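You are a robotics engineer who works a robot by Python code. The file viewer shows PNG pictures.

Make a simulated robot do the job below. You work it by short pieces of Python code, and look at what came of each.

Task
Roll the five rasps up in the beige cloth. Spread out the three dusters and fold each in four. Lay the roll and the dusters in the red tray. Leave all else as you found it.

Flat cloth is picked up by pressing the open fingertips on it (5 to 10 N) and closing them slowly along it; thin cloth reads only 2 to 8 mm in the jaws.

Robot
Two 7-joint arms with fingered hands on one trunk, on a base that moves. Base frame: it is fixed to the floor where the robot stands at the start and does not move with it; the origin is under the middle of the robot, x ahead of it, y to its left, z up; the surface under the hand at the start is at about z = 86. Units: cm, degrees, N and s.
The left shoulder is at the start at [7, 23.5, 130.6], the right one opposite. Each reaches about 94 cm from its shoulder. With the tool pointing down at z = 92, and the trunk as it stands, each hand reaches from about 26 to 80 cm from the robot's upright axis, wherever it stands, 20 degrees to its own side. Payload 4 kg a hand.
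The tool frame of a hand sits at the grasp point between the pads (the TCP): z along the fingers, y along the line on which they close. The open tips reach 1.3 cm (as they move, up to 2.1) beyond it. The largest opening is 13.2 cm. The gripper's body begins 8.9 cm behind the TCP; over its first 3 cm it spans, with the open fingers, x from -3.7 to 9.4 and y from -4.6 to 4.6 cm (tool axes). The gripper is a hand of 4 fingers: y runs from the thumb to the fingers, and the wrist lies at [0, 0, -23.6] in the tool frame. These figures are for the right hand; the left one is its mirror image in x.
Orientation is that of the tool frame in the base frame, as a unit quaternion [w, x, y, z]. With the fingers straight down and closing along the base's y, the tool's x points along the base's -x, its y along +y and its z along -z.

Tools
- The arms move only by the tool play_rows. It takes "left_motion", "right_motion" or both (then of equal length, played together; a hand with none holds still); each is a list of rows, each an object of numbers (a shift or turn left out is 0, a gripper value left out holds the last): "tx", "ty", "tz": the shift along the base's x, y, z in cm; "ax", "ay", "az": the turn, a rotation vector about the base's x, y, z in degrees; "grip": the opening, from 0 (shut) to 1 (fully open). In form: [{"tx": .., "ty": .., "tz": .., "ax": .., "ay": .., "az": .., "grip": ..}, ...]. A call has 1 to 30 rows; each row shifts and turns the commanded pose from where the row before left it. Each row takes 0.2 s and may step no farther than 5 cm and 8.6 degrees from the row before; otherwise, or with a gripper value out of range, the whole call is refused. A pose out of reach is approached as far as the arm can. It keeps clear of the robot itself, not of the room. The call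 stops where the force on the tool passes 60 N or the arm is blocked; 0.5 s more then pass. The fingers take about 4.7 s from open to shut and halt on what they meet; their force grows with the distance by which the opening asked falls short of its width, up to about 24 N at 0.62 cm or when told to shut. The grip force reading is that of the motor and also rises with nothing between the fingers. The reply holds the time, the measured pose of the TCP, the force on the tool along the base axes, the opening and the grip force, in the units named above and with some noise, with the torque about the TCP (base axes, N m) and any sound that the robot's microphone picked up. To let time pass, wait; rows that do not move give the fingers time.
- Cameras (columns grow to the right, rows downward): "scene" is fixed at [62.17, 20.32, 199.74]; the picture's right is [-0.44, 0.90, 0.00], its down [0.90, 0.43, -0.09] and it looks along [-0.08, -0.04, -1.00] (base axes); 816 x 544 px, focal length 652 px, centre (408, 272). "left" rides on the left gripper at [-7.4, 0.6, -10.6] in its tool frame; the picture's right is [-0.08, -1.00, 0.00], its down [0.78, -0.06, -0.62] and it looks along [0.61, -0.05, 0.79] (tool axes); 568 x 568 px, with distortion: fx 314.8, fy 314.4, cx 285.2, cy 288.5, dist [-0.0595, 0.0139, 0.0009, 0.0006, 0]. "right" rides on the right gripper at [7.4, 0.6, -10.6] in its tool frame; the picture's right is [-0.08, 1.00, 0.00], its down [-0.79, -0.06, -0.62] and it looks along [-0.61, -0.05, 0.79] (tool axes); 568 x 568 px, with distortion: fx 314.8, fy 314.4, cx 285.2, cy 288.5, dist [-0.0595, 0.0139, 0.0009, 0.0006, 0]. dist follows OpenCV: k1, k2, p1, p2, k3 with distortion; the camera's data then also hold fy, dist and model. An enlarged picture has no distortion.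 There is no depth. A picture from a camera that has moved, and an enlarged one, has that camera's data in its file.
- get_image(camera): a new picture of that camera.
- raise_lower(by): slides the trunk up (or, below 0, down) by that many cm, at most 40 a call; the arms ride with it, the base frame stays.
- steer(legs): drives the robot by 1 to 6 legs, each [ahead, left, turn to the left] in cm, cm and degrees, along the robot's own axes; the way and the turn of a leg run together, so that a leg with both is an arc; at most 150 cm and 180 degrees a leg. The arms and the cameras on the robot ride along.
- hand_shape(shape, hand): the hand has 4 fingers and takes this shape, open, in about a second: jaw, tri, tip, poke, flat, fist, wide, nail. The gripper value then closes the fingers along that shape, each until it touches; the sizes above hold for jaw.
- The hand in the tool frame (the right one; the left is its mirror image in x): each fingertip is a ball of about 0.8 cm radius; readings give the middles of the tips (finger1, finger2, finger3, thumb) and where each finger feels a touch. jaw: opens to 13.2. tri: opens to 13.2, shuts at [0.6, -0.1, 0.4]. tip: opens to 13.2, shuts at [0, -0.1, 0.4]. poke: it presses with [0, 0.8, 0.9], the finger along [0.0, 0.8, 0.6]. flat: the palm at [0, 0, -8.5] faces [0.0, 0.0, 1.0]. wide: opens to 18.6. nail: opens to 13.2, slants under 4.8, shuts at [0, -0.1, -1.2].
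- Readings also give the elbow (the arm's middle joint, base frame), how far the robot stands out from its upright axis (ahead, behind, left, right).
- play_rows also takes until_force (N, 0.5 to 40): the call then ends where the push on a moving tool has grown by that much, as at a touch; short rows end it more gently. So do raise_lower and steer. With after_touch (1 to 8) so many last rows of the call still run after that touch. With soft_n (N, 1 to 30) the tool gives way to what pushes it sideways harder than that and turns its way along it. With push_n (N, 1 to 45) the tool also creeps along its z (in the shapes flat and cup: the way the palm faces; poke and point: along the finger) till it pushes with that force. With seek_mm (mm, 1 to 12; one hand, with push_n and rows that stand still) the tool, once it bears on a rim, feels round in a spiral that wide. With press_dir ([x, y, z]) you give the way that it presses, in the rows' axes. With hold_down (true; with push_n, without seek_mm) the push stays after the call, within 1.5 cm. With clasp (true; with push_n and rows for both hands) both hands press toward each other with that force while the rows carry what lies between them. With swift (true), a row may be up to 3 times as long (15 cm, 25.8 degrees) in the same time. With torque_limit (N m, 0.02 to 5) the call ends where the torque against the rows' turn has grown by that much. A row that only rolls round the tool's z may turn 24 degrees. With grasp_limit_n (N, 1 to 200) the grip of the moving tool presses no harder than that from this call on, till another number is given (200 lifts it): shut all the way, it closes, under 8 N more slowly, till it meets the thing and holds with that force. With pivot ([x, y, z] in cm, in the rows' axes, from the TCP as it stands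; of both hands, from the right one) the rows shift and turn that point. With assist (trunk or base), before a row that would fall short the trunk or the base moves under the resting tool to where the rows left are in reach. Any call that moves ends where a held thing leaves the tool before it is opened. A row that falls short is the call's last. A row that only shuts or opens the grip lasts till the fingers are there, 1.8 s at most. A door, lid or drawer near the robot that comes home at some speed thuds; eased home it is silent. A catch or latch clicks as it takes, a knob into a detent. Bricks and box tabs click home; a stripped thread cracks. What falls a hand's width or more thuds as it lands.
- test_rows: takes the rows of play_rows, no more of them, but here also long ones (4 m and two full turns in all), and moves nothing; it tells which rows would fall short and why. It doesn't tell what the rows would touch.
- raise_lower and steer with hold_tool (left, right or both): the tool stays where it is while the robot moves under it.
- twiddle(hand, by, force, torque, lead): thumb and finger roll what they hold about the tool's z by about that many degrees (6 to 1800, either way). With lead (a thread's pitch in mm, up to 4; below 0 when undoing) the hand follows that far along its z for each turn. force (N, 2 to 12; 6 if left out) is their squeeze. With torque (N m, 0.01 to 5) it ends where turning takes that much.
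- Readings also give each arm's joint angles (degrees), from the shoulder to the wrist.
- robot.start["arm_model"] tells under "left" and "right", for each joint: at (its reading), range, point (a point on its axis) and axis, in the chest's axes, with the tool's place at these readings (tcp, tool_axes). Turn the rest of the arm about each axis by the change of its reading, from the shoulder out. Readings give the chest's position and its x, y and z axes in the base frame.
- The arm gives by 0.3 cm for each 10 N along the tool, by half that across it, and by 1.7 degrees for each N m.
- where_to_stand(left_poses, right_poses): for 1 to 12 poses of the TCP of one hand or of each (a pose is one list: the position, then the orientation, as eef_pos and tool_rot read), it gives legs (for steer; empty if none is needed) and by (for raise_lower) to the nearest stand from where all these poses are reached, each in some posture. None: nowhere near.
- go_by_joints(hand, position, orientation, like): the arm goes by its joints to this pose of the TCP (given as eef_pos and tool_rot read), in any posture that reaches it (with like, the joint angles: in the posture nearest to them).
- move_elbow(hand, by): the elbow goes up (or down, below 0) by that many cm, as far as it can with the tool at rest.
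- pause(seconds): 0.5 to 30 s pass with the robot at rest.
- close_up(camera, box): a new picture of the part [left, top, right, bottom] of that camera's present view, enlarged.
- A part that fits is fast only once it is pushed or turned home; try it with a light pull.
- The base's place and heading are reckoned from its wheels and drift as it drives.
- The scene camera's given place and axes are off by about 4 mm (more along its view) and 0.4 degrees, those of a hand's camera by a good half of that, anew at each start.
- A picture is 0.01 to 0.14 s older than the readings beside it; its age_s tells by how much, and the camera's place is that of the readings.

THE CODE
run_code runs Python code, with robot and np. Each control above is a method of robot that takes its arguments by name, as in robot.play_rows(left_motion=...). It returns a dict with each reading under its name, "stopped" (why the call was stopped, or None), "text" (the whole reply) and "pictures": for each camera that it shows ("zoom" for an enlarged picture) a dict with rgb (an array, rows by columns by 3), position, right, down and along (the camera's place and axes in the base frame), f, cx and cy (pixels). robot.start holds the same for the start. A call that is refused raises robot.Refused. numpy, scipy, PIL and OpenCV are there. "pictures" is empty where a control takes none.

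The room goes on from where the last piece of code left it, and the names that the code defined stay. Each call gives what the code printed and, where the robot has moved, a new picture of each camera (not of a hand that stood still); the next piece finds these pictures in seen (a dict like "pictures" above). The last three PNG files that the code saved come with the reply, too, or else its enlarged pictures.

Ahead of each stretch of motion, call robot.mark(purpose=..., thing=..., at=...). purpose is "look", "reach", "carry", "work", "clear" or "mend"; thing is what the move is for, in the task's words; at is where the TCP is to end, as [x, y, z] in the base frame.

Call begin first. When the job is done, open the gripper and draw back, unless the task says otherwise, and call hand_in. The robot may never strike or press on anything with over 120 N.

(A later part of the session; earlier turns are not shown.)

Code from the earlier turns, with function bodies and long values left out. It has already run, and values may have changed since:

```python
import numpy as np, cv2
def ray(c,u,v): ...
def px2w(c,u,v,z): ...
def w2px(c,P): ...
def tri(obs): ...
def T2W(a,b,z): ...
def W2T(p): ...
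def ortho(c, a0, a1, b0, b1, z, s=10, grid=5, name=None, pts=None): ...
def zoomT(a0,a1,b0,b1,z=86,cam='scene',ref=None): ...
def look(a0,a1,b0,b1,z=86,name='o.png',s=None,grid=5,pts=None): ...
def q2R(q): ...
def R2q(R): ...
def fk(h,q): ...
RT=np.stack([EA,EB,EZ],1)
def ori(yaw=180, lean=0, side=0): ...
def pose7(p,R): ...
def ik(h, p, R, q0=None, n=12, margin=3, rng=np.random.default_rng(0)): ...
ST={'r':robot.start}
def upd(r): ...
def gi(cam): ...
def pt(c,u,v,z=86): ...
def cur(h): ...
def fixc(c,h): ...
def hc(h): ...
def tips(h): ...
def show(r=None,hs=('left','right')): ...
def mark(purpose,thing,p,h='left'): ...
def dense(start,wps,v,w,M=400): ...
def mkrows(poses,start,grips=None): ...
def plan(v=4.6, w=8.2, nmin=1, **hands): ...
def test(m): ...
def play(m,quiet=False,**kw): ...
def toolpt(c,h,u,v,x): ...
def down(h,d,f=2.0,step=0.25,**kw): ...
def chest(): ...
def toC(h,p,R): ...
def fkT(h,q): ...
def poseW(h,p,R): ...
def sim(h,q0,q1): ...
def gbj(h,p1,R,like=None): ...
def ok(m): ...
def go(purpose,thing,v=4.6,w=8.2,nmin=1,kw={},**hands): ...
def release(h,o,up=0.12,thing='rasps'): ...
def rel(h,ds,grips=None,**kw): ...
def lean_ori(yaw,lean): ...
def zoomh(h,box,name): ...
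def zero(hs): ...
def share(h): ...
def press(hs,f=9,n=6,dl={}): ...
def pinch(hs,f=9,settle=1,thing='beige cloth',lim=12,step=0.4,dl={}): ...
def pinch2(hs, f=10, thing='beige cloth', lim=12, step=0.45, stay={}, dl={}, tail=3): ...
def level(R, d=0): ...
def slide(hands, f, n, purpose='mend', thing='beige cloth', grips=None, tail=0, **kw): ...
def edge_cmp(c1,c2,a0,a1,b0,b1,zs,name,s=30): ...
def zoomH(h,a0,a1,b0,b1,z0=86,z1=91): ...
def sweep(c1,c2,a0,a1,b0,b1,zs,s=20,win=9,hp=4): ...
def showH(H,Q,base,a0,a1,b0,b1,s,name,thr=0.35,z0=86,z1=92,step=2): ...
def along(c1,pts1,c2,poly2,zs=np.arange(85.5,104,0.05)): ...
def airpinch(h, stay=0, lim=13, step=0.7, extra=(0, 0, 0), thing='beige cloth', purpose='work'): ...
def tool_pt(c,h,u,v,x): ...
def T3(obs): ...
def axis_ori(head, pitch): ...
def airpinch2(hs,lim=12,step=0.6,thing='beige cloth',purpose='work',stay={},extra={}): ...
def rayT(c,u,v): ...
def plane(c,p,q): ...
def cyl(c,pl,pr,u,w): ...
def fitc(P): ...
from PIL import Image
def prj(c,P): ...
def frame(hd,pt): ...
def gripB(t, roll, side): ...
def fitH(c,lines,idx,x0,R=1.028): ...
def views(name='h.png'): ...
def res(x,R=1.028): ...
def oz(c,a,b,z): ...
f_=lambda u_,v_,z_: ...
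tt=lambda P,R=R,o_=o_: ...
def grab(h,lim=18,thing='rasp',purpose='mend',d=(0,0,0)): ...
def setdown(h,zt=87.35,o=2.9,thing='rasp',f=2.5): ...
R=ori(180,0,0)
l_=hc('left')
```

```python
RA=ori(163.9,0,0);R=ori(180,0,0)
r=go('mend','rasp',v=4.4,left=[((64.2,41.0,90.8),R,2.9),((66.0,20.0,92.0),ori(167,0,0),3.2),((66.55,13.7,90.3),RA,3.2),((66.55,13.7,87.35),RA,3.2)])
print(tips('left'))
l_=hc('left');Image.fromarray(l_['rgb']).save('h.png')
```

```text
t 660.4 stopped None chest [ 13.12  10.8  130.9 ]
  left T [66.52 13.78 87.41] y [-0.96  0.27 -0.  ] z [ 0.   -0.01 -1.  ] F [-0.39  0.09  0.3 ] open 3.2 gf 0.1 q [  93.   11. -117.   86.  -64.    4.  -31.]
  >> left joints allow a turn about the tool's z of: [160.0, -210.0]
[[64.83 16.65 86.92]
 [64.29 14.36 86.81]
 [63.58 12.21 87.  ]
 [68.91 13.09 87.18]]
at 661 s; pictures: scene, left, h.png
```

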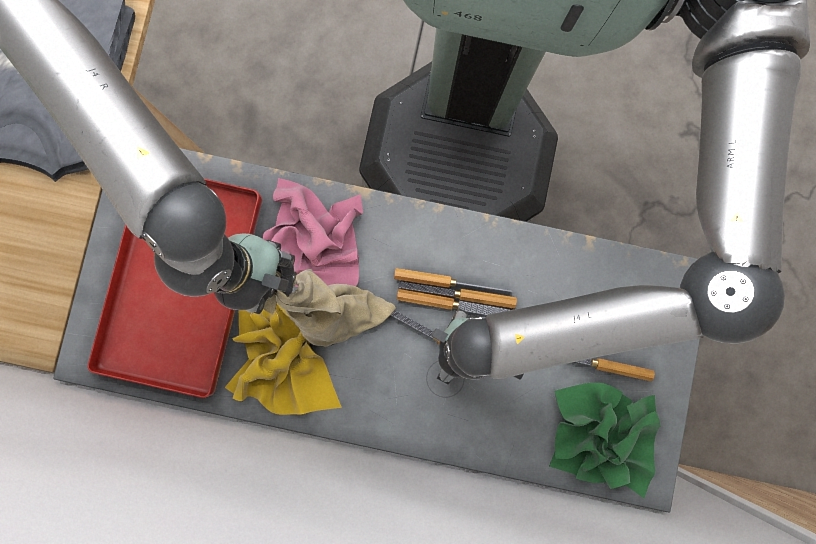

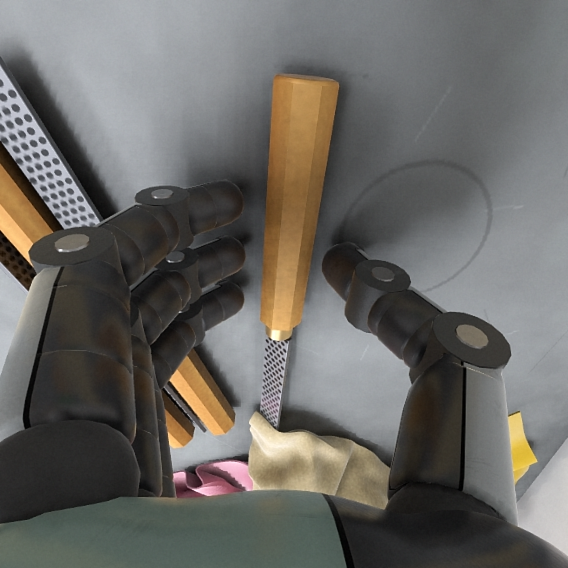

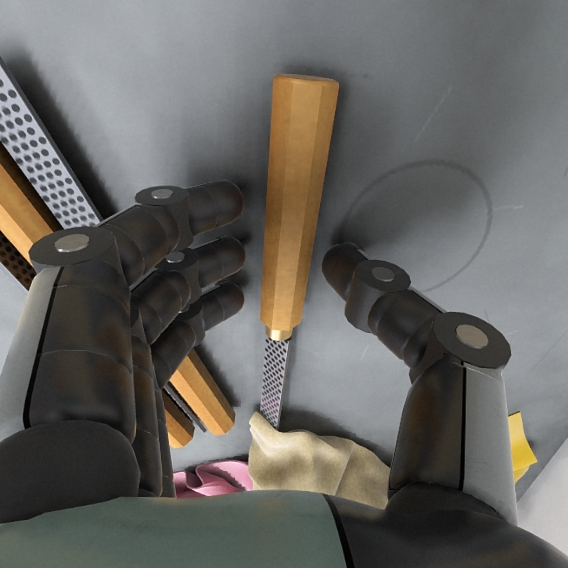

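```python
r=grab('left',18,d=(0.08,0,-0.1))
assert r['left_opening']>1.3
r=go('mend','rasp',v=4.0,left=[((67.0,15.5,88.6),RA,None),((66.5,22.0,91.5),ori(168,0,0),None),((60.5,37.0,92.0),ori(179,0,0),None),((59.6,41.4,90.5),R,None),((59.6,41.4,88.0),R,None)])
print(tips('left'))
assert r['left_opening']>1.3
r=setdown('left',87.35,o=2.7)
l_=hc('left');Image.fromarray(l_['rgb']).save('h.png')
```

```text
t 662.3 stopped None chest [ 13.11  10.79 130.9 ]
  left T [66.61 13.8  87.32] y [-0.96  0.27 -0.  ] z [ 0.   -0.01 -1.  ] F [-0.17  0.14 -0.2 ] open 1.24 gf 18.4 q [  92.   11. -117.   85.  -64.    4.  -31.]
  >> left_mean force: [-0.29, 0.07, -0.17] | left_touch: [[-2.3, 0.84, 0.53], [0.03, 0.79, 0.63], [2.3, 0.79, 0.58], [0.07, -1.09, 0.41]] | right_mean force: [-0.18, -0.31, 0.32] | left joints allow a turn about the tool's z of: [160.0, -210.0]
[[65.99 16.32 86.81]
 [65.33 14.11 86.69]
 [64.54 12.01 86.77]
 [68.26 13.29 86.93]]
Traceback (most recent call last):
  File "code265", line 2, in <module>
    assert r['left_opening']>1.3
           ^^^^^^^^^^^^^^^^^^^^^
AssertionError
at 662 s; pictures: scene, left
```

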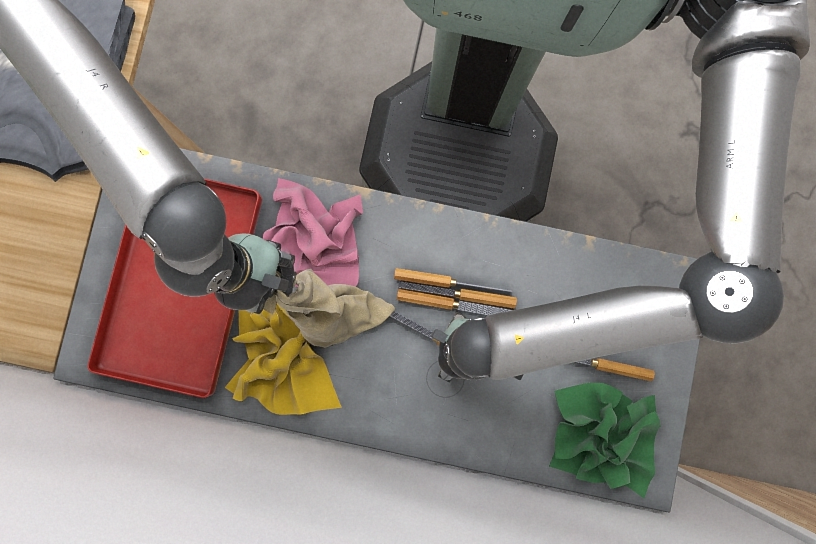

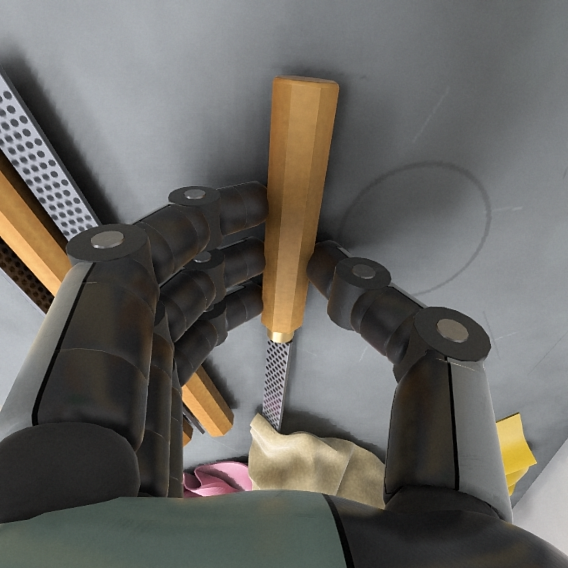

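```python
r=go('mend','rasp',v=4.0,left=[((67.0,15.5,88.6),RA,None),((66.5,22.0,91.0),ori(168,0,0),None),((60.5,37.0,91.5),ori(179,0,0),None),((59.6,41.4,90.3),R,None),((59.6,41.4,88.0),R,None)])
print(tips('left'))
assert r['left_opening']>1.0 and not r['stopped']
r=setdown('left',87.4,o=2.7)
c,o=look(50,70,-4,52,z=87,name='o.png',grid=2)
```

```text
t 665.7 stopped None chest [ 13.09  10.94 131.07]
  left T [59.66 41.33 88.01] y [-1.    0.    0.01] z [-0.01  0.   -1.  ] F [-0.36 -0.22 -0.7 ] open 1.21 gf 18.3 q [  96.   55. -120.  108.  -65.   -5.  -39.]
  >> left_touch: [[-2.28, 0.78, 0.44], [-0.02, 0.78, 0.54], [2.31, 0.8, 0.45], [0.01, -1.09, 0.43]] | left joints allow a turn about the tool's z of: [140.0, -210.0]
[[58.38 43.59 87.53]
 [58.34 41.28 87.4 ]
 [58.26 38.95 87.36]
 [61.38 41.28 87.6 ]]
t 667.3 stopped stopped in row 3 (left hand): the force on the tool changed by as much as was asked; the commanded pose now lies on the row's line, as far along as the tool got chest [ 13.06  10.97 131.07]
  left T [59.67 41.29 87.37] y [-1.  0.  0.] z [-0.  0. -1.] F [-0.56  0.24  0.1 ] open 1.21 gf 18.1 q [  95.   55. -120.  108.  -64.   -5.  -39.]
  >> left_touch: [[-2.3, 0.77, 0.57], [-0.01, 0.81, 0.62], [2.3, 0.82, 0.48], [-0.05, -1.08, 0.34]] | left joints allow a turn about the tool's z of: [140.0, -210.0] | stopped in row 3 (left hand): the force on the tool changed by as much as was asked; the commanded pose now lies on the row's line, as far along as the tool got
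t 668.8 stopped None chest [ 13.07  10.96 131.07]
  left T [59.68 41.29 87.36] y [-1.  0.  0.] z [-0.  0. -1.] F [-0.37  0.19 -0.1 ] open 2.82 gf 0.1 q [  95.   55. -120.  108.  -64.   -5.  -39.]
  >> left joints allow a turn about the tool's z of: [140.0, -210.0]
at 669 s; pictures: scene, left, o.png
```

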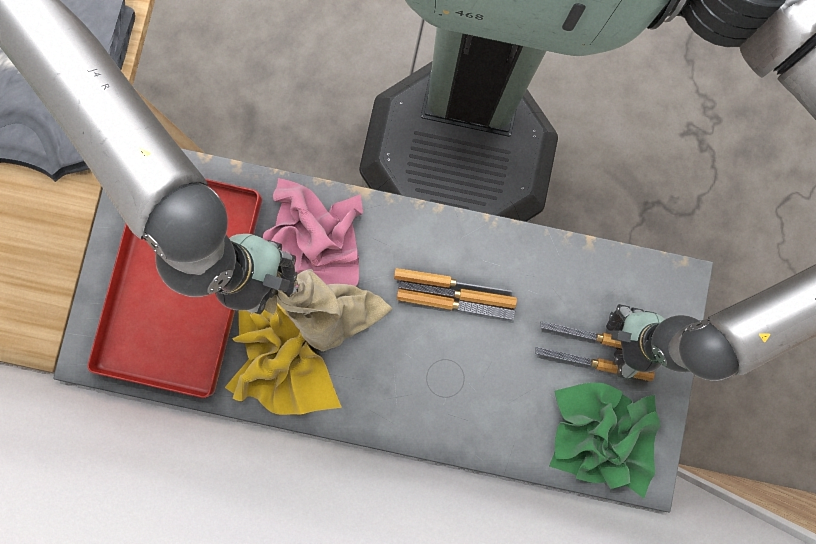

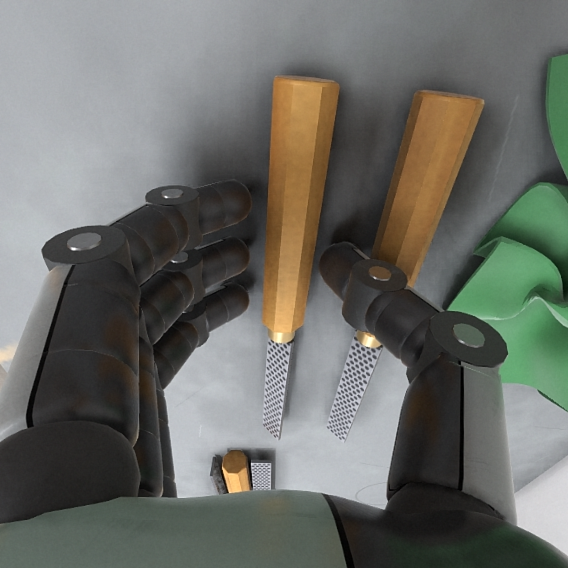

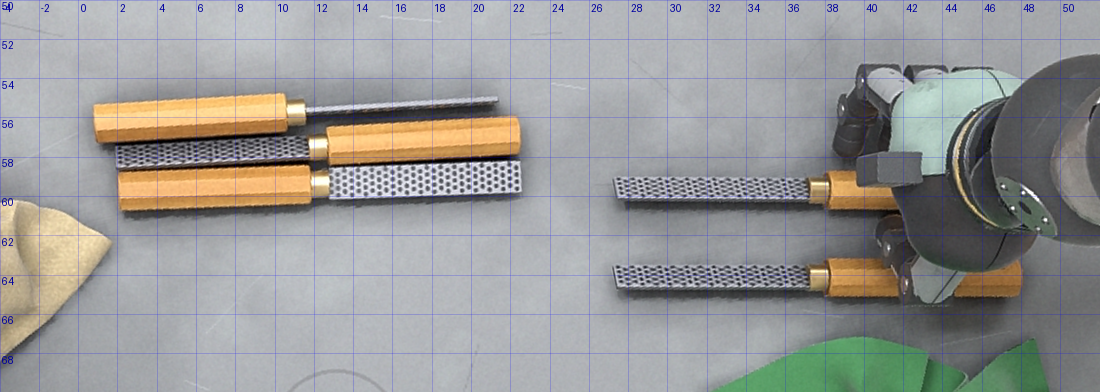

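```python
RE=ori(361.5,0,0)
r=go('mend','rasp',v=4.4,left=[((59.6,41.0,91.0),R,2.7),((60.0,26.0,93.5),ori(270,0,0),3.6),((60.55,9.5,92.0),ori(355,0,0),3.6),((60.55,8.3,90.3),RE,3.6)])
print(tips('left'))
l_=hc('left');Image.fromarray(l_['rgb']).save('h.png')
z2=zoomh('left',[160,60,440,340],'z2.png')
```

```text
t 675.0 stopped None chest [ 13.09  10.75 131.27]
  left T [60.49  8.34 90.36] y [1.   0.03 0.  ] z [ 0. -0. -1.] F [-0.39  0.09  0.2 ] open 3.6 gf 0.1 q [ 81.   9. -95.  91. -84. -10. 173.]
  >> left joints allow a turn about the tool's z of: [360.0, 0.0]
[[63.13  6.07 89.88]
 [63.03  8.42 89.92]
 [63.05 10.69 89.83]
 [57.8   8.2  89.93]]
at 675 s; pictures: scene, left, h.png, z2.png
```

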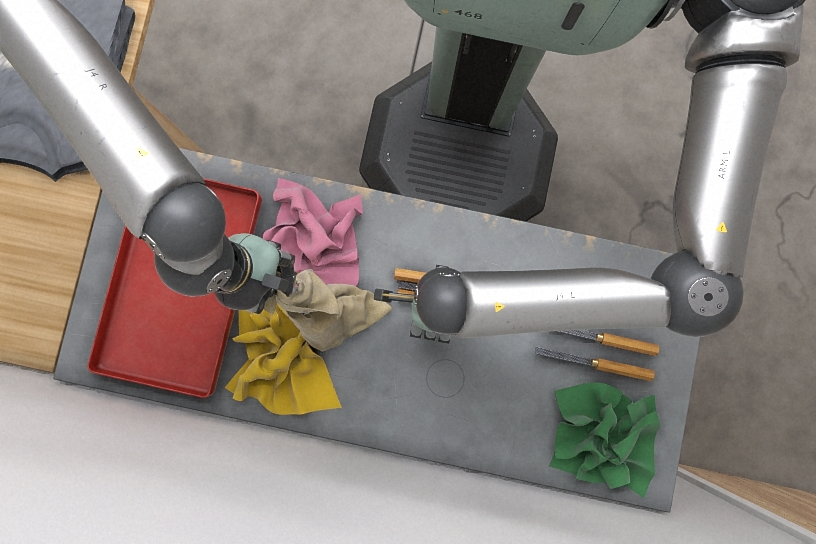

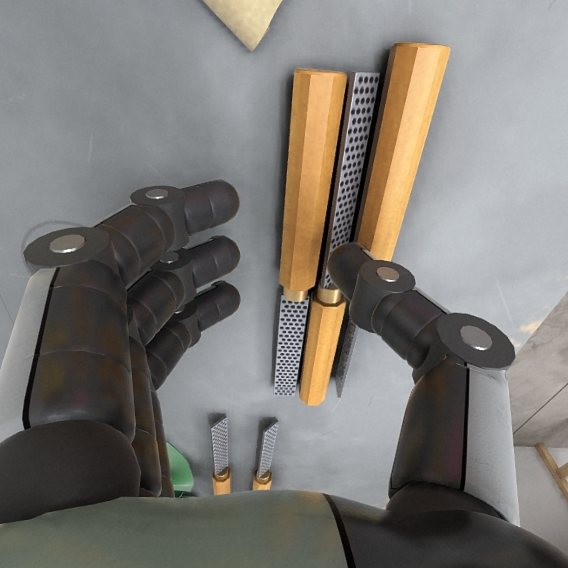

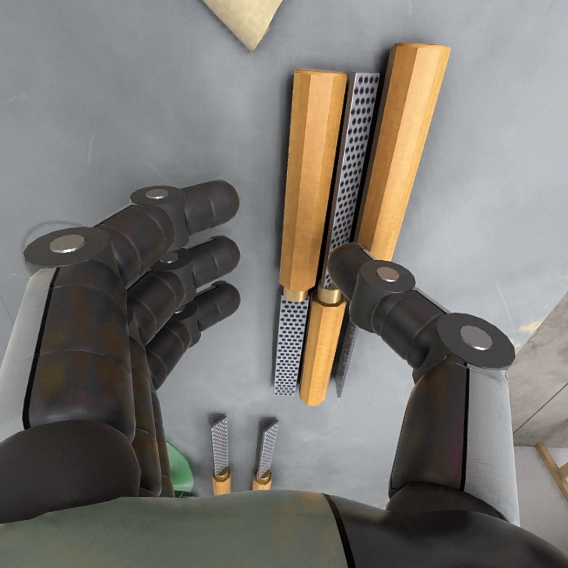

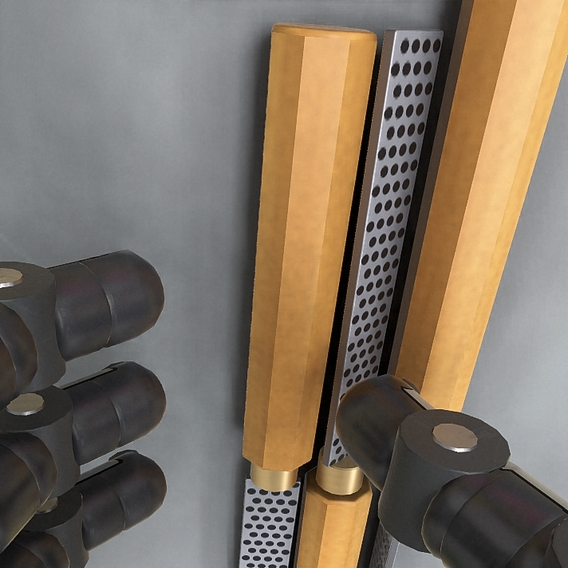

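```python
print('E top',W2T(px2w(z2,326,38,87.9)),W2T(px2w(z2,282,456,87.9)))
print('D blade far edge',W2T(px2w(z2,394,31,87.6)),W2T(px2w(z2,335,466,87.6)),'near',W2T(px2w(z2,442,31,86.5)))
print('C top',W2T(px2w(z2,524,5,87.9)),W2T(px2w(z2,437,390,87.9)))
```

```text
E top [59.98  1.55 87.9 ] [59.49 10.68 87.9 ]
D blade far edge [58.77  1.34 87.6 ] [57.96 11.09 87.6 ] near [57.65  1.27 86.5 ]
C top [56.72  0.74 87.9 ] [55.99  8.25 87.9 ]
at 675 s; pictures: none, as the robot has not moved
```

```python
mark('mend','rasp',[62.9,7.9,87.4],'left')
r=rel('left',[(0,-0.2,-0.7),(0,-0.2,-0.6),(0.1,0,-0.4),(0.5,0,-0.05),(0.6,0,0),(0.6,0,0),(0.5,0,-0.2),(0.2,0,-0.4)],until_force=7)
print(tips('left'))
l_=hc('left');Image.fromarray(l_['rgb']).save('h.png')
```

```text
t 677.6 stopped None chest [ 13.08  10.76 131.15]
  left T [62.99  7.92 88.11] y [ 1.    0.03 -0.  ] z [-0.  0. -1.] F [-1.53  0.06  2.6 ] open 3.66 gf 0.1 q [  84.    7. -102.   84.  -76.   -5.  169.]
  >> left_touch: [-, -, -, [0.18, -2.35, 1.0]] | left joints allow a turn about the tool's z of: [360.0, 0.0]
[[65.63  5.64 87.61]
 [65.53  8.   87.65]
 [65.55 10.26 87.56]
 [60.16  7.79 87.73]]
at 678 s; pictures: scene, left, h.png
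```

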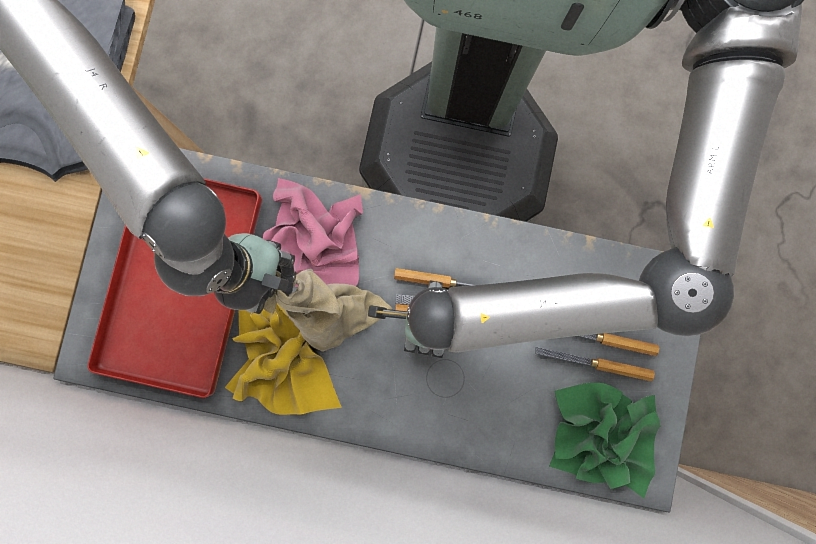

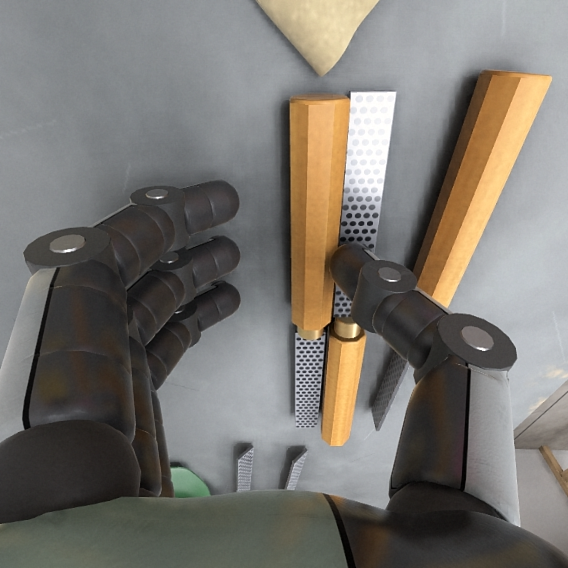

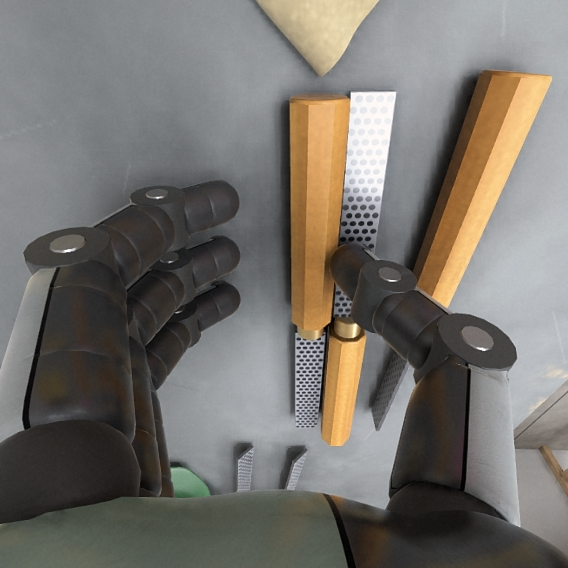

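```python
mark('mend','rasp',[65.2,7.9,87.4],'left')
r=rel('left',[(0,0,0.35),(0.5,0,0.05),(0.6,0,0),(0.6,0,0),(0.5,0,-0.1)],until_force=7)
print(tips('left'))
l_=hc('left');Image.fromarray(l_['rgb']).save('h.png')
```

```text
t 679.3 stopped None chest [ 13.13  10.75 131.15]
  left T [65.19  7.99 88.32] y [1.   0.03 0.  ] z [ 0.  0. -1.] F [-0.56  0.24  0.6 ] open 3.64 gf 0.2 q [  84.    6. -102.   79.  -76.   -4.  165.]
  >> left_touch: [-, -, -, [0.2, -2.23, 1.02]] | left joints allow a turn about the tool's z of: [360.0, -10.0]
[[67.83  5.72 87.83]
 [67.73  8.08 87.87]
 [67.75 10.34 87.78]
 [62.36  7.86 87.93]]
at 679 s; pictures: scene, left, h.png
```

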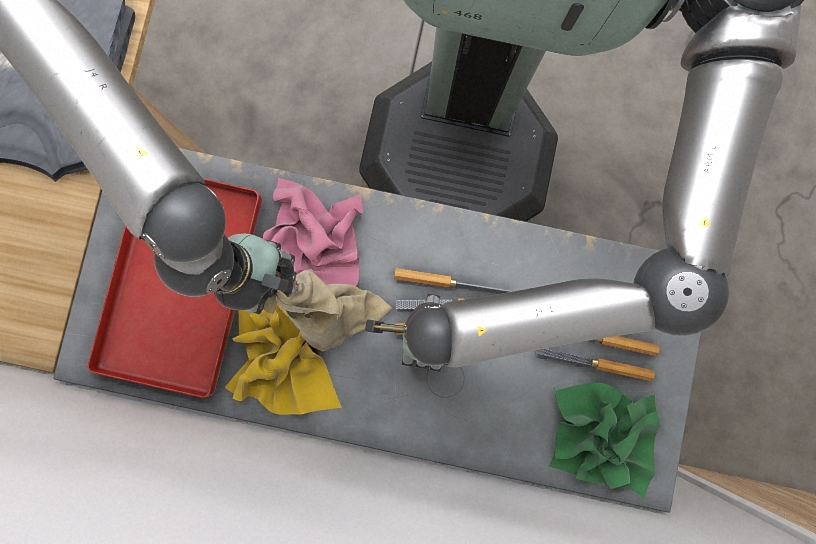

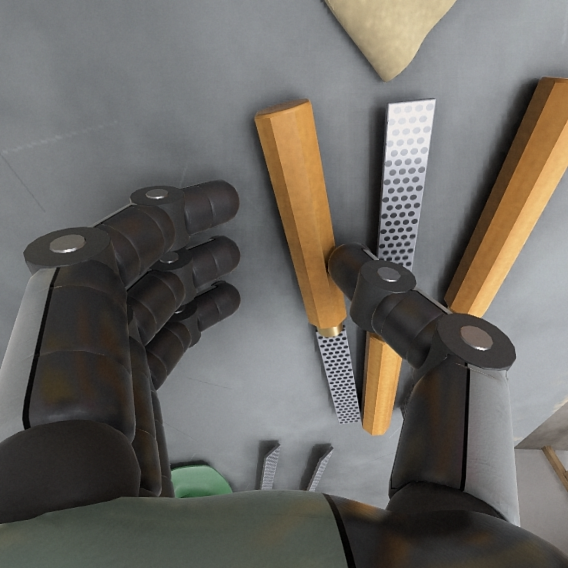

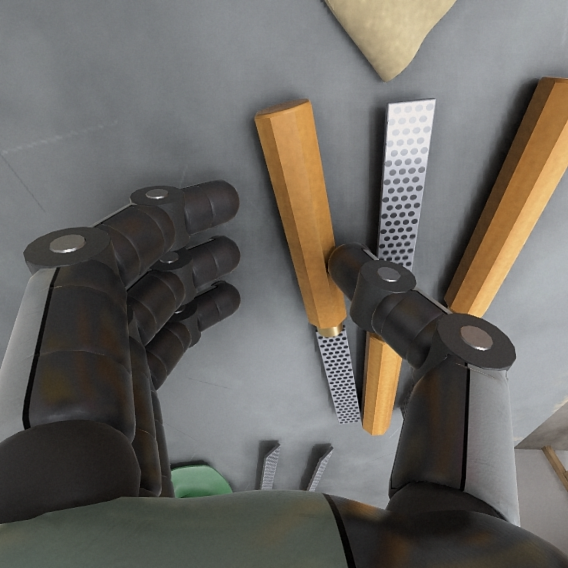

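```python
A=W2T(px2w(l_,283,112,87.9));B=W2T(px2w(l_,325,318,87.9));print(A,B,np.degrees(np.arctan2((B-A)[0],(B-A)[1])))
print('D blade far edge',W2T(px2w(l_,388,103,86.9)),W2T(px2w(l_,378,260,86.9)))
u=(B-A)/np.linalg.norm(B-A);G=A+u*6.6;print(G)
RE=ori(369,0,0)
r=go('mend','rasp',v=1.0,nmin=4,kw=dict(until_force=5),left=[((G[0]+0.55,G[1]+0.1,87.45),RE,3.0)])
print(tips('left'))
l_=hc('left');Image.fromarray(l_['rgb']).save('h.png')
```

```text
[65.87  2.19 87.9 ] [62.96 10.69 87.9 ] -18.88382949348829
D blade far edge [62.39  1.65 86.9 ] [60.97  7.81 86.9 ]
[63.73  8.43 87.9 ]
t 680.6 stopped None chest [ 13.12  10.77 131.15]
  left T [64.3   8.56 87.45] y [ 0.99  0.15 -0.  ] z [-0. -0. -1.] F [-0.29  0.07 -0.4 ] open 2.92 gf 0.0 q [  82.    7. -101.   81.  -76.   -6.  172.]
  >> left joints allow a turn about the tool's z of: [360.0, 0.0]
[[66.97  6.58 86.95]
 [66.57  8.91 87.  ]
 [66.24 11.16 86.95]
 [61.81  8.17 87.07]]
at 681 s; pictures: scene, left, h.png
```

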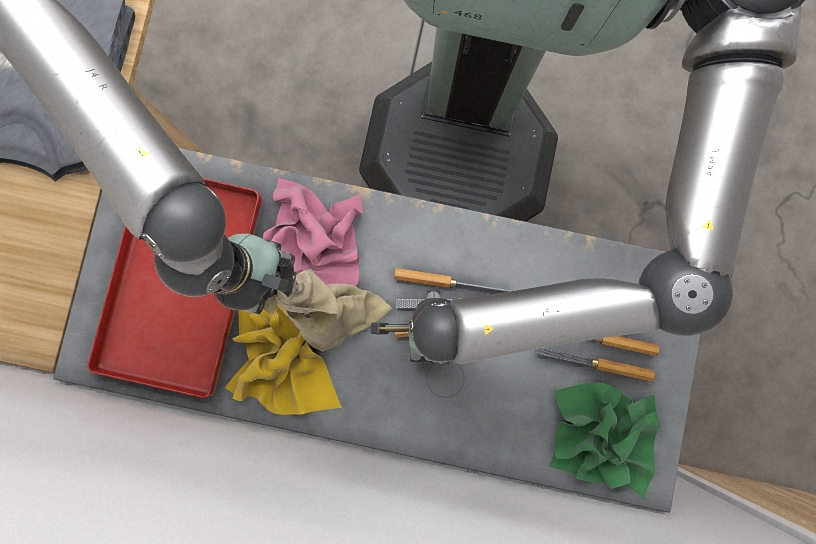

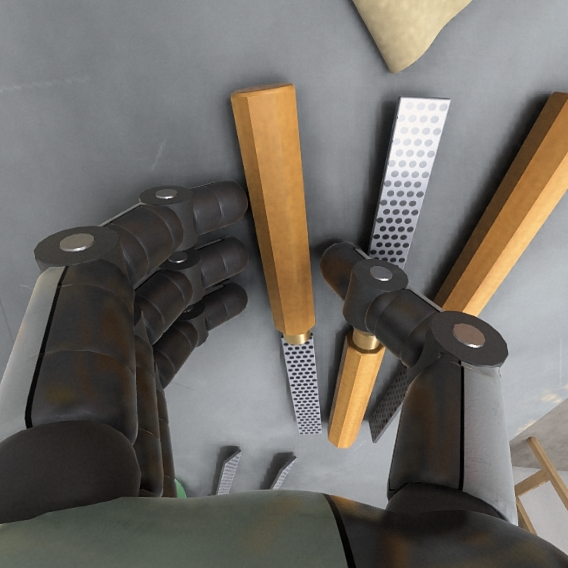

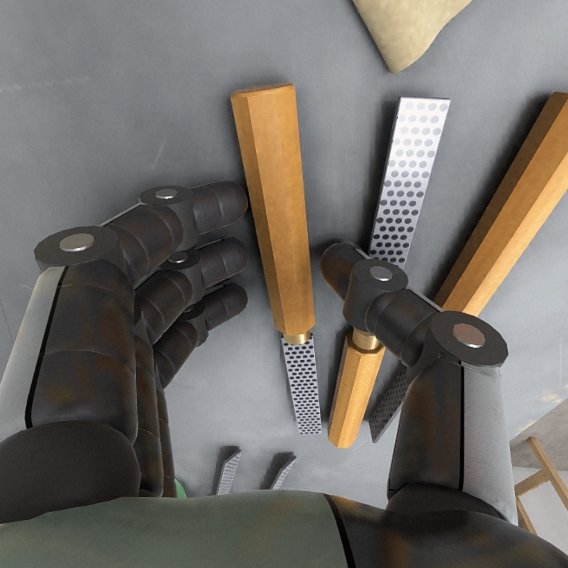

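```python
r=grab('left',16,d=(0.0,0,-0.1))
l_=hc('left');Image.fromarray(l_['rgb']).save('h.png')
```

```text
t 682.5 stopped None chest [ 13.13  10.76 131.15]
  left T [64.3   8.53 87.33] y [ 0.99  0.15 -0.  ] z [-0. -0. -1.] F [-0.41 -0.   -0.1 ] open 1.62 gf 15.3 q [  82.    7. -102.   81.  -76.   -6.  172.]
  >> left_mean force: [-0.24, 0.0, -0.2] | left_touch: [[-2.39, 0.94, 0.38], [-0.1, 0.72, 0.46], [2.15, 0.41, 0.52], [0.09, -1.22, 0.33]] | right_mean force: [0.0, -0.58, 0.33] | left joints allow a turn about the tool's z of: [360.0, 0.0]
[[66.26  6.45 86.83]
 [65.55  8.73 86.81]
 [65.   10.93 86.81]
 [62.47  8.28 87.07]]
at 683 s; pictures: scene, left, h.png
```

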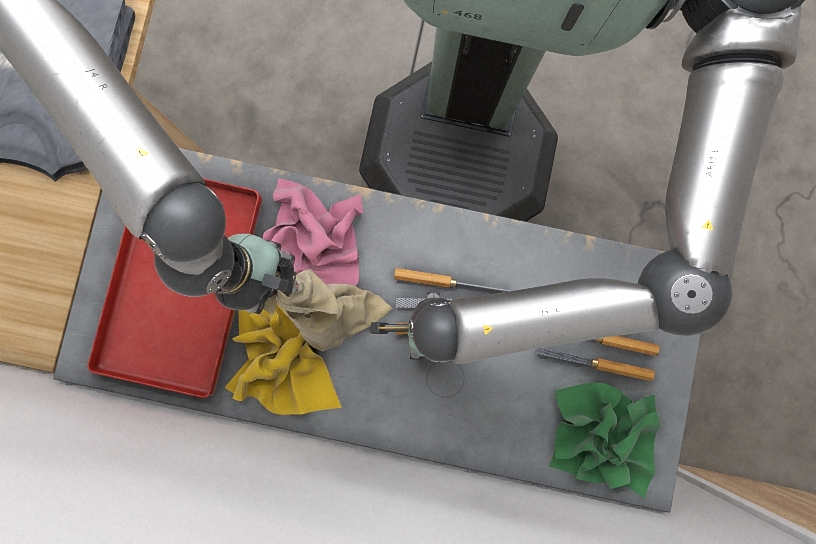

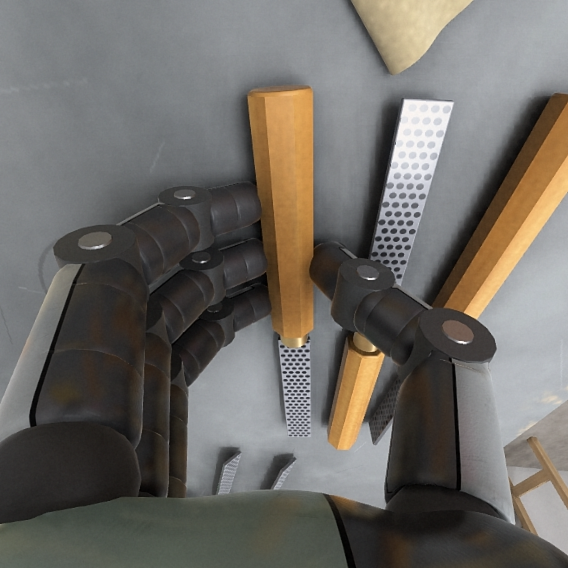

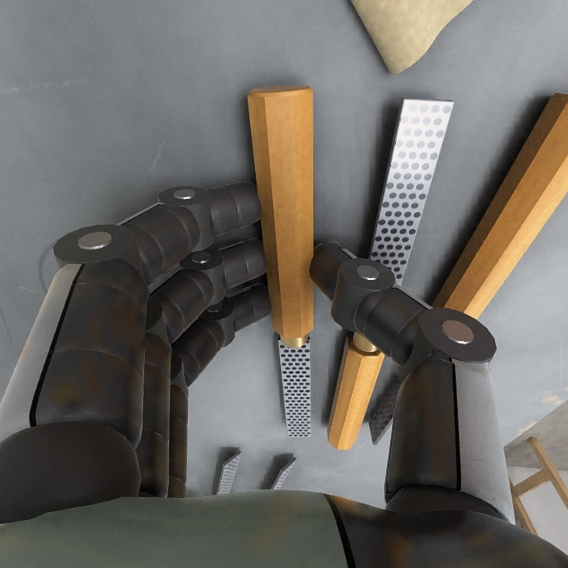

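```python
R3=ori(173.6,0,0)
r=go('mend','rasp',v=4.0,w=8.0,left=[((64.2,8.8,90.0),ori(367,0,0),None),((61.0,24.0,92.8),ori(272,0,0),None),((55.3,39.5,92.0),ori(182,0,0),None),((54.9,41.4,90.3),R3,None),((54.9,41.4,88.0),R3,None)])
print(tips('left'))
assert r['left_opening']>1.0 and not r['stopped']
r=setdown('left',87.35,o=2.8)
c,o=look(46,70,-4,52,z=87,name='o.png',grid=2)
```

```text
t 689.3 stopped None chest [ 13.04  10.94 130.81]
  left T [54.89 41.4  88.03] y [-0.99  0.11  0.01] z [-0.    0.01 -1.  ] F [-0.32 -0.03 -0.9 ] open 1.6 gf 16.6 q [  98.   60. -123.  118.  -65.   -8.  -41.]
  >> left_touch: [[-2.38, 1.03, 0.39], [-0.1, 0.65, 0.52], [2.21, 0.37, 0.51], [0.15, -1.23, 0.24]] | left joints allow a turn about the tool's z of: [130.0, -210.0]
[[53.54 43.92 87.55]
 [53.64 41.54 87.52]
 [53.59 39.27 87.5 ]
 [56.73 41.17 87.76]]
t 690.7 stopped stopped in row 3 (left hand): the force on the tool changed by as much as was asked; the commanded pose now lies on the row's line, as far along as the tool got chest [ 13.04  10.94 130.81]
  left T [54.93 41.38 87.37] y [-0.99  0.11  0.01] z [-0.01  0.   -1.  ] F [ 0.19 -0.05  0.1 ] open 1.62 gf 15.8 q [  97.   59. -123.  117.  -64.   -9.  -42.]
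  >> left_touch: [[-2.43, 1.01, 0.45], [-0.05, 0.65, 0.48], [2.19, 0.43, 0.49], [0.11, -1.21, 0.33]] | left joints allow a turn about the tool's z of: [130.0, -210.0] | stopped in row 3 (left hand): the force on the tool changed by as much as was asked; the commanded pose now lies on the row's line, as far along as the tool got
t 692.5 stopped None chest [ 13.04  10.94 130.81]
  left T [54.92 41.38 87.4 ] y [-0.99  0.11  0.01] z [-0.01  0.   -1.  ] F [ 0.07 -0.12  0.3 ] open 2.81 gf 0.0 q [  97.   59. -123.  117.  -64.   -9.  -42.]
  >> left joints allow a turn about the tool's z of: [130.0, -210.0]
at 693 s; pictures: scene, left, o.png
```

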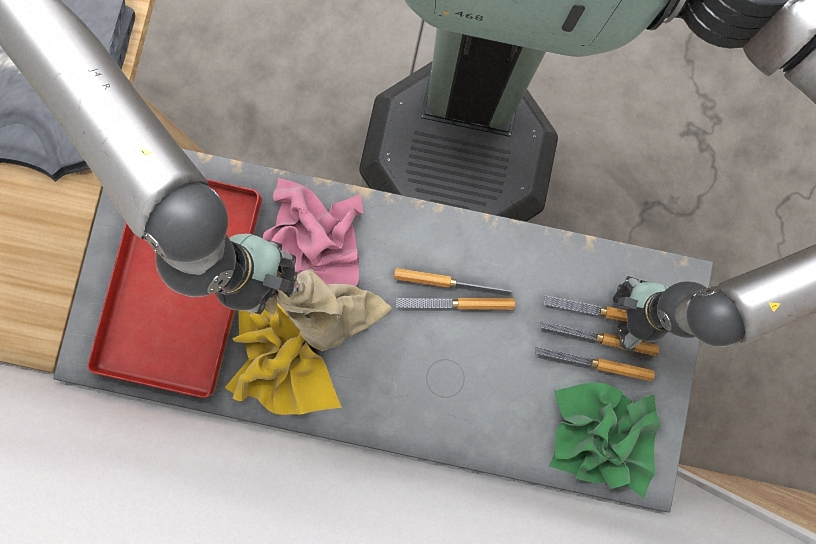

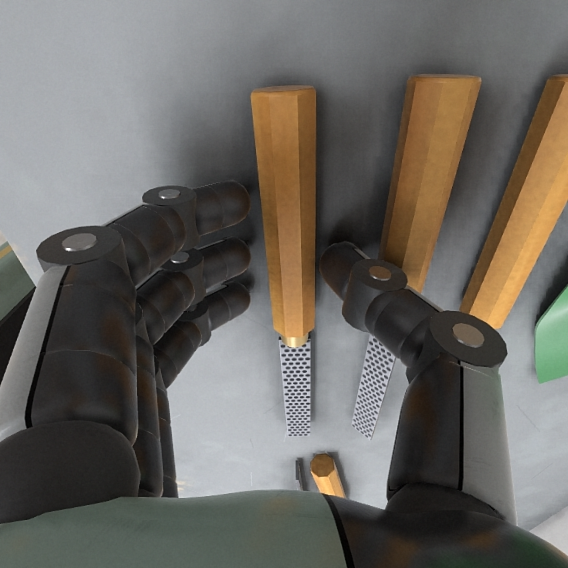

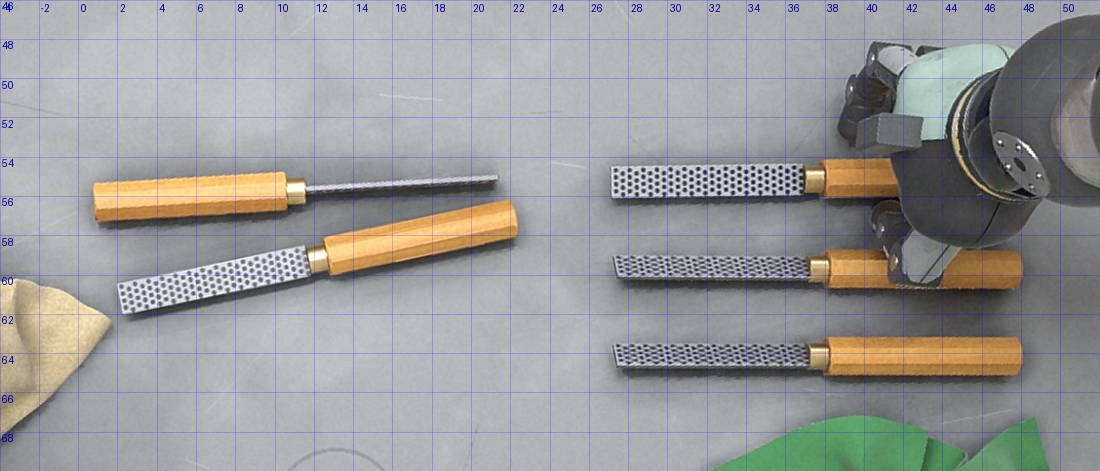

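```python
RC=ori(364.3,0,0)
r=go('mend','rasp',v=4.4,left=[((54.9,41.0,91.0),R3,2.8),((55.5,25.0,93.0),ori(268,0,0),3.0),((55.75,8.0,91.5),ori(358,0,0),3.0),((55.75,6.8,89.5),RC,3.0)])
l_=hc('left');Image.fromarray(l_['rgb']).save('h.png')
print(tips('left'))
```

```text
TEST 27 left hand would fall short: row 25, 26, 27 (row 25: joint 5, 7 at its end (1 is at the shoulder); short by 0.5 cm and 4.0 degrees; another posture of the arm reaches the last pose; with assist the robot looks for a place from which the rows are in reach)
left fingertips at the last pose, as now bent (base frame): [[54.3, 19.4, 89.0], [53.6, 21.6, 89.0], [52.8, 23.8, 88.9], [49.2, 20.2, 89.1]]
Traceback (most recent call last):
  File "code274", line 2, in <module>
    r=go('mend','rasp',v=4.4,left=[((54.9,41.0,91.0),R3,2.8),((55.5,25.0,93.0),ori(268,0,0),3.0),((55.75,8.0,91.5),ori(358,0,0),3.0),((55.75,6.8,89.5),RC,3.0)])
  File "code22", line 21, in go
    if not ok(m): raise RuntimeError('not in reach')
                  ^^^^^^^^^^^^^^^^^^^^^^^^^^^^^^^^^^
RuntimeError: not in reach
at 693 s; pictures: scene
```

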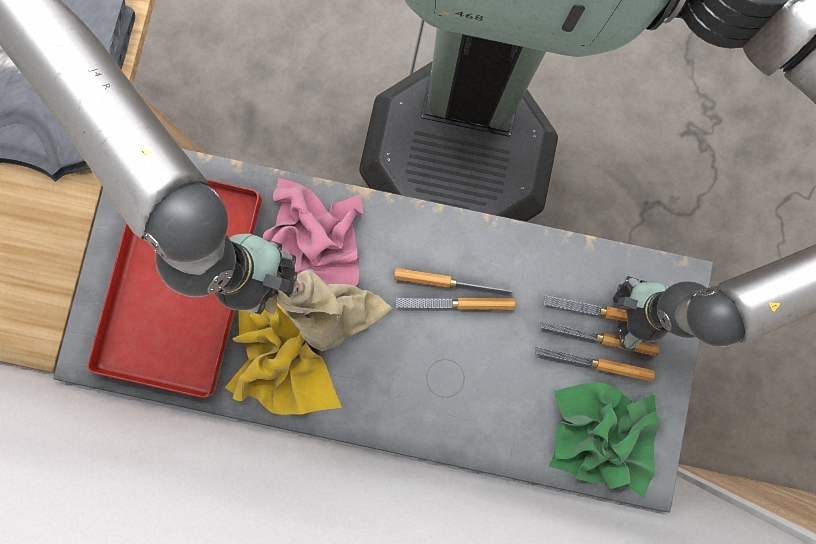

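```python
RC=ori(359.5,0,0)
r=go('mend','rasp',v=4.4,left=[((54.9,41.0,91.0),R3,2.8),((55.5,25.0,93.0),ori(266,0,0),3.0),((55.75,8.0,91.5),ori(354,0,0),3.0),((55.75,6.8,89.5),RC,3.0)])
l_=hc('left');Image.fromarray(l_['rgb']).save('h.png')
print(tips('left'))
```

```text
TEST 26 left hand would fall short: row 25, 26 (row 25: joint 5, 7 at its end (1 is at the shoulder); short by 0.9 cm and 4.0 degrees; another posture of the arm reaches the last pose; with assist the robot looks for a place from which the rows are in reach)
left fingertips at the last pose, as now bent (base frame): [[54.2, 19.2, 89.0], [53.7, 21.4, 89.0], [53.1, 23.6, 88.9], [49.2, 20.4, 89.1]]
Traceback (most recent call last):
  File "code275", line 2, in <module>
    r=go('mend','rasp',v=4.4,left=[((54.9,41.0,91.0),R3,2.8),((55.5,25.0,93.0),ori(266,0,0),3.0),((55.75,8.0,91.5),ori(354,0,0),3.0),((55.75,6.8,89.5),RC,3.0)])
  File "code22", line 21, in go
    if not ok(m): raise RuntimeError('not in reach')
                  ^^^^^^^^^^^^^^^^^^^^^^^^^^^^^^^^^^
RuntimeError: not in reach
at 693 s; pictures: scene
```

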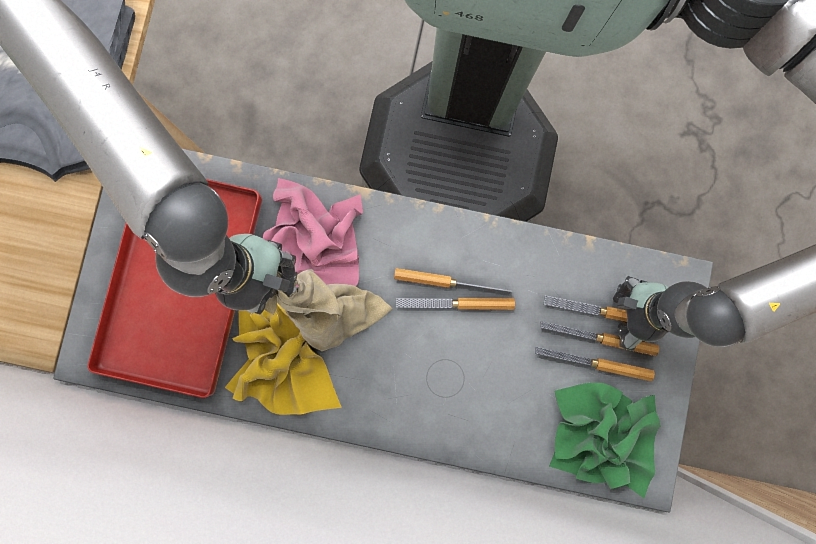

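```python
for y in (356,355,354,353,352):
    RC=ori(y,0,0)
    wp=[((54.9,41.0,91.0),R3,2.8),((55.5,25.0,93.0),ori(263,0,0),3.2),((55.75,8.0,91.5),ori(y-5,0,0),3.2),((55.7,6.8,89.5),RC,3.2)]
    if ok(plan(v=4.4,left=wp)): break
print(y)
r=go('mend','rasp',v=4.4,left=wp)
l_=hc('left');Image.fromarray(l_['rgb']).save('h.png')
print(tips('left'))
```

```text
TEST 26 left hand would fall short: row 26 (row 26: joint 5, 7 at its end (1 is at the shoulder); short by 0.8 cm and 2.0 degrees; another posture of the arm reaches the last pose; with assist the robot looks for a place from which the rows are in reach)
left fingertips at the last pose, as now bent (base frame): [[54.0, 19.0, 89.0], [53.6, 21.3, 89.0], [53.1, 23.6, 88.9], [49.1, 20.5, 89.1]]
TEST 25 left hand would fall short: row 25 (row 25: joint 5, 7 at its end (1 is at the shoulder); short by 0.8 cm and 2.0 degrees; another posture of the arm reaches the last pose; with assist the robot looks for a place from which the rows are in reach)
left fingertips at the last pose, as now bent (base frame): [[54.0, 19.0, 89.0], [53.6, 21.3, 89.0], [53.2, 23.5, 88.9], [49.1, 20.6, 89.1]]
354
t 698.1 stopped None chest [ 13.06  10.73 130.75]
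  left T [55.85  6.69 89.42] y [ 0.99 -0.12 -0.01] z [-0.01 -0.   -1.  ] F [-0.22 -0.05 -0.2 ] open 3.13 gf 0.0 q [ 80.   8. -96.  98. -84. -10. 173.]
  >> left joints allow a turn about the tool's z of: [360.0, 0.0]
[[57.93  4.11 88.9 ]
 [58.17  6.45 88.89]
 [58.4   8.69 88.75]
 [53.22  7.01 89.03]]
at 698 s; pictures: scene, left, h.png
```

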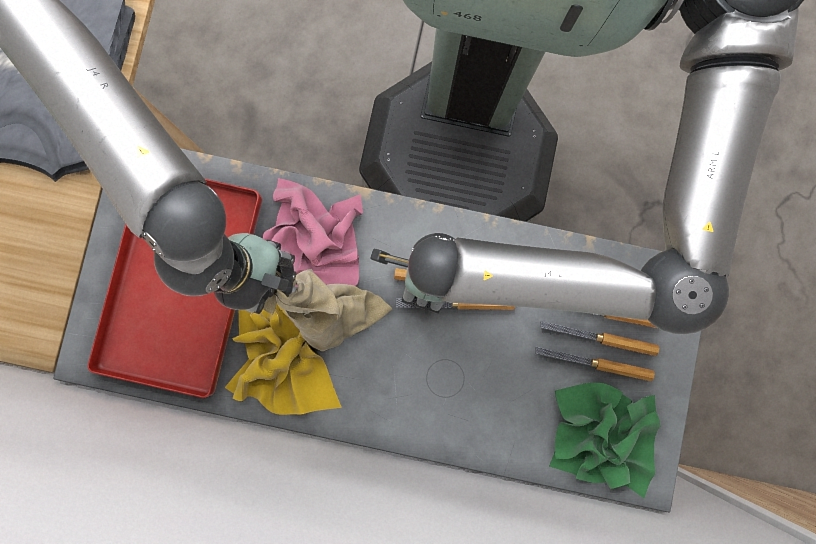

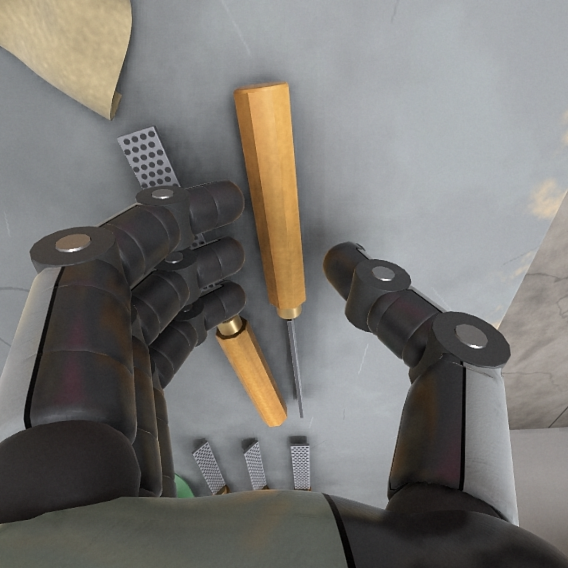

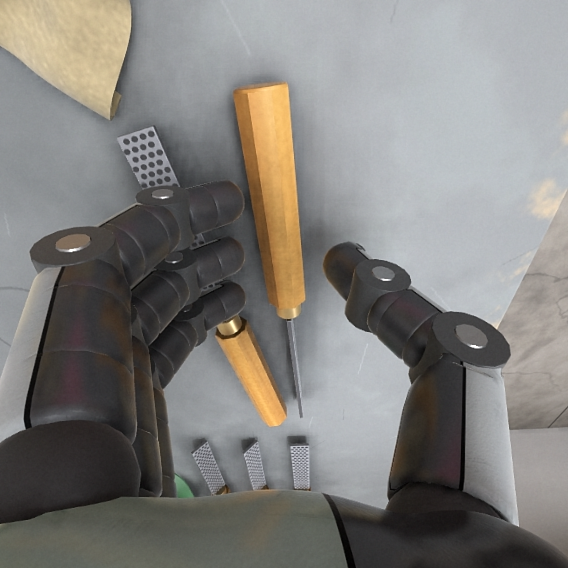

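```python
mark('mend','rasp',[55.9,6.7,87.3],'left')
r=rel('left',[(0.08,0,-0.6),(0,0,-0.5),(0,0,-0.4),(0,0,-0.3),(0,0,-0.25)],until_force=5)
print(tips('left'))
if cur('left')[0][2]<87.55:
    r=grab('left',16,d=(-0.1,0,87.3-cur('left')[0][2]))
l_=hc('left');Image.fromarray(l_['rgb']).save('h.png')
```

```text
t 700.6 stopped None chest [ 13.09  10.75 130.91]
  left T [55.72  6.78 87.4 ] y [ 0.99 -0.11 -0.01] z [-0.01 -0.   -1.  ] F [ 0.24 -0.26  0.3 ] open 3.16 gf 0.2 q [ 79.   7. -99.  96. -81. -12. 173.]
  >> left joints allow a turn about the tool's z of: [360.0, 0.0]
[[57.83  4.23 86.88]
 [58.05  6.57 86.87]
 [58.34  8.87 86.83]
 [53.08  7.07 87.01]]
t 702.2 stopped None chest [ 13.08  10.76 130.91]
  left T [55.59  6.82 87.36] y [ 0.99 -0.11 -0.01] z [-0.01 -0.   -1.  ] F [-0.41 -0.42  0.3 ] open 1.46 gf 16.1 q [ 79.   7. -99.  97. -81. -12. 173.]
  >> left_mean force: [-0.37, -0.58, 0.71] | left_touch: [[-2.38, 1.01, 0.53], [-0.07, 0.91, 0.48], [2.39, 0.67, 0.56], [-0.05, -1.12, 0.5]] | right_mean force: [-0.34, -0.89, 0.71] | left joints allow a turn about the tool's z of: [360.0, 0.0]
[[56.9   4.35 86.88]
 [57.02  6.64 86.81]
 [57.01  8.96 86.87]
 [53.92  7.02 87.05]]
at 702 s; pictures: scene, left, h.png
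```

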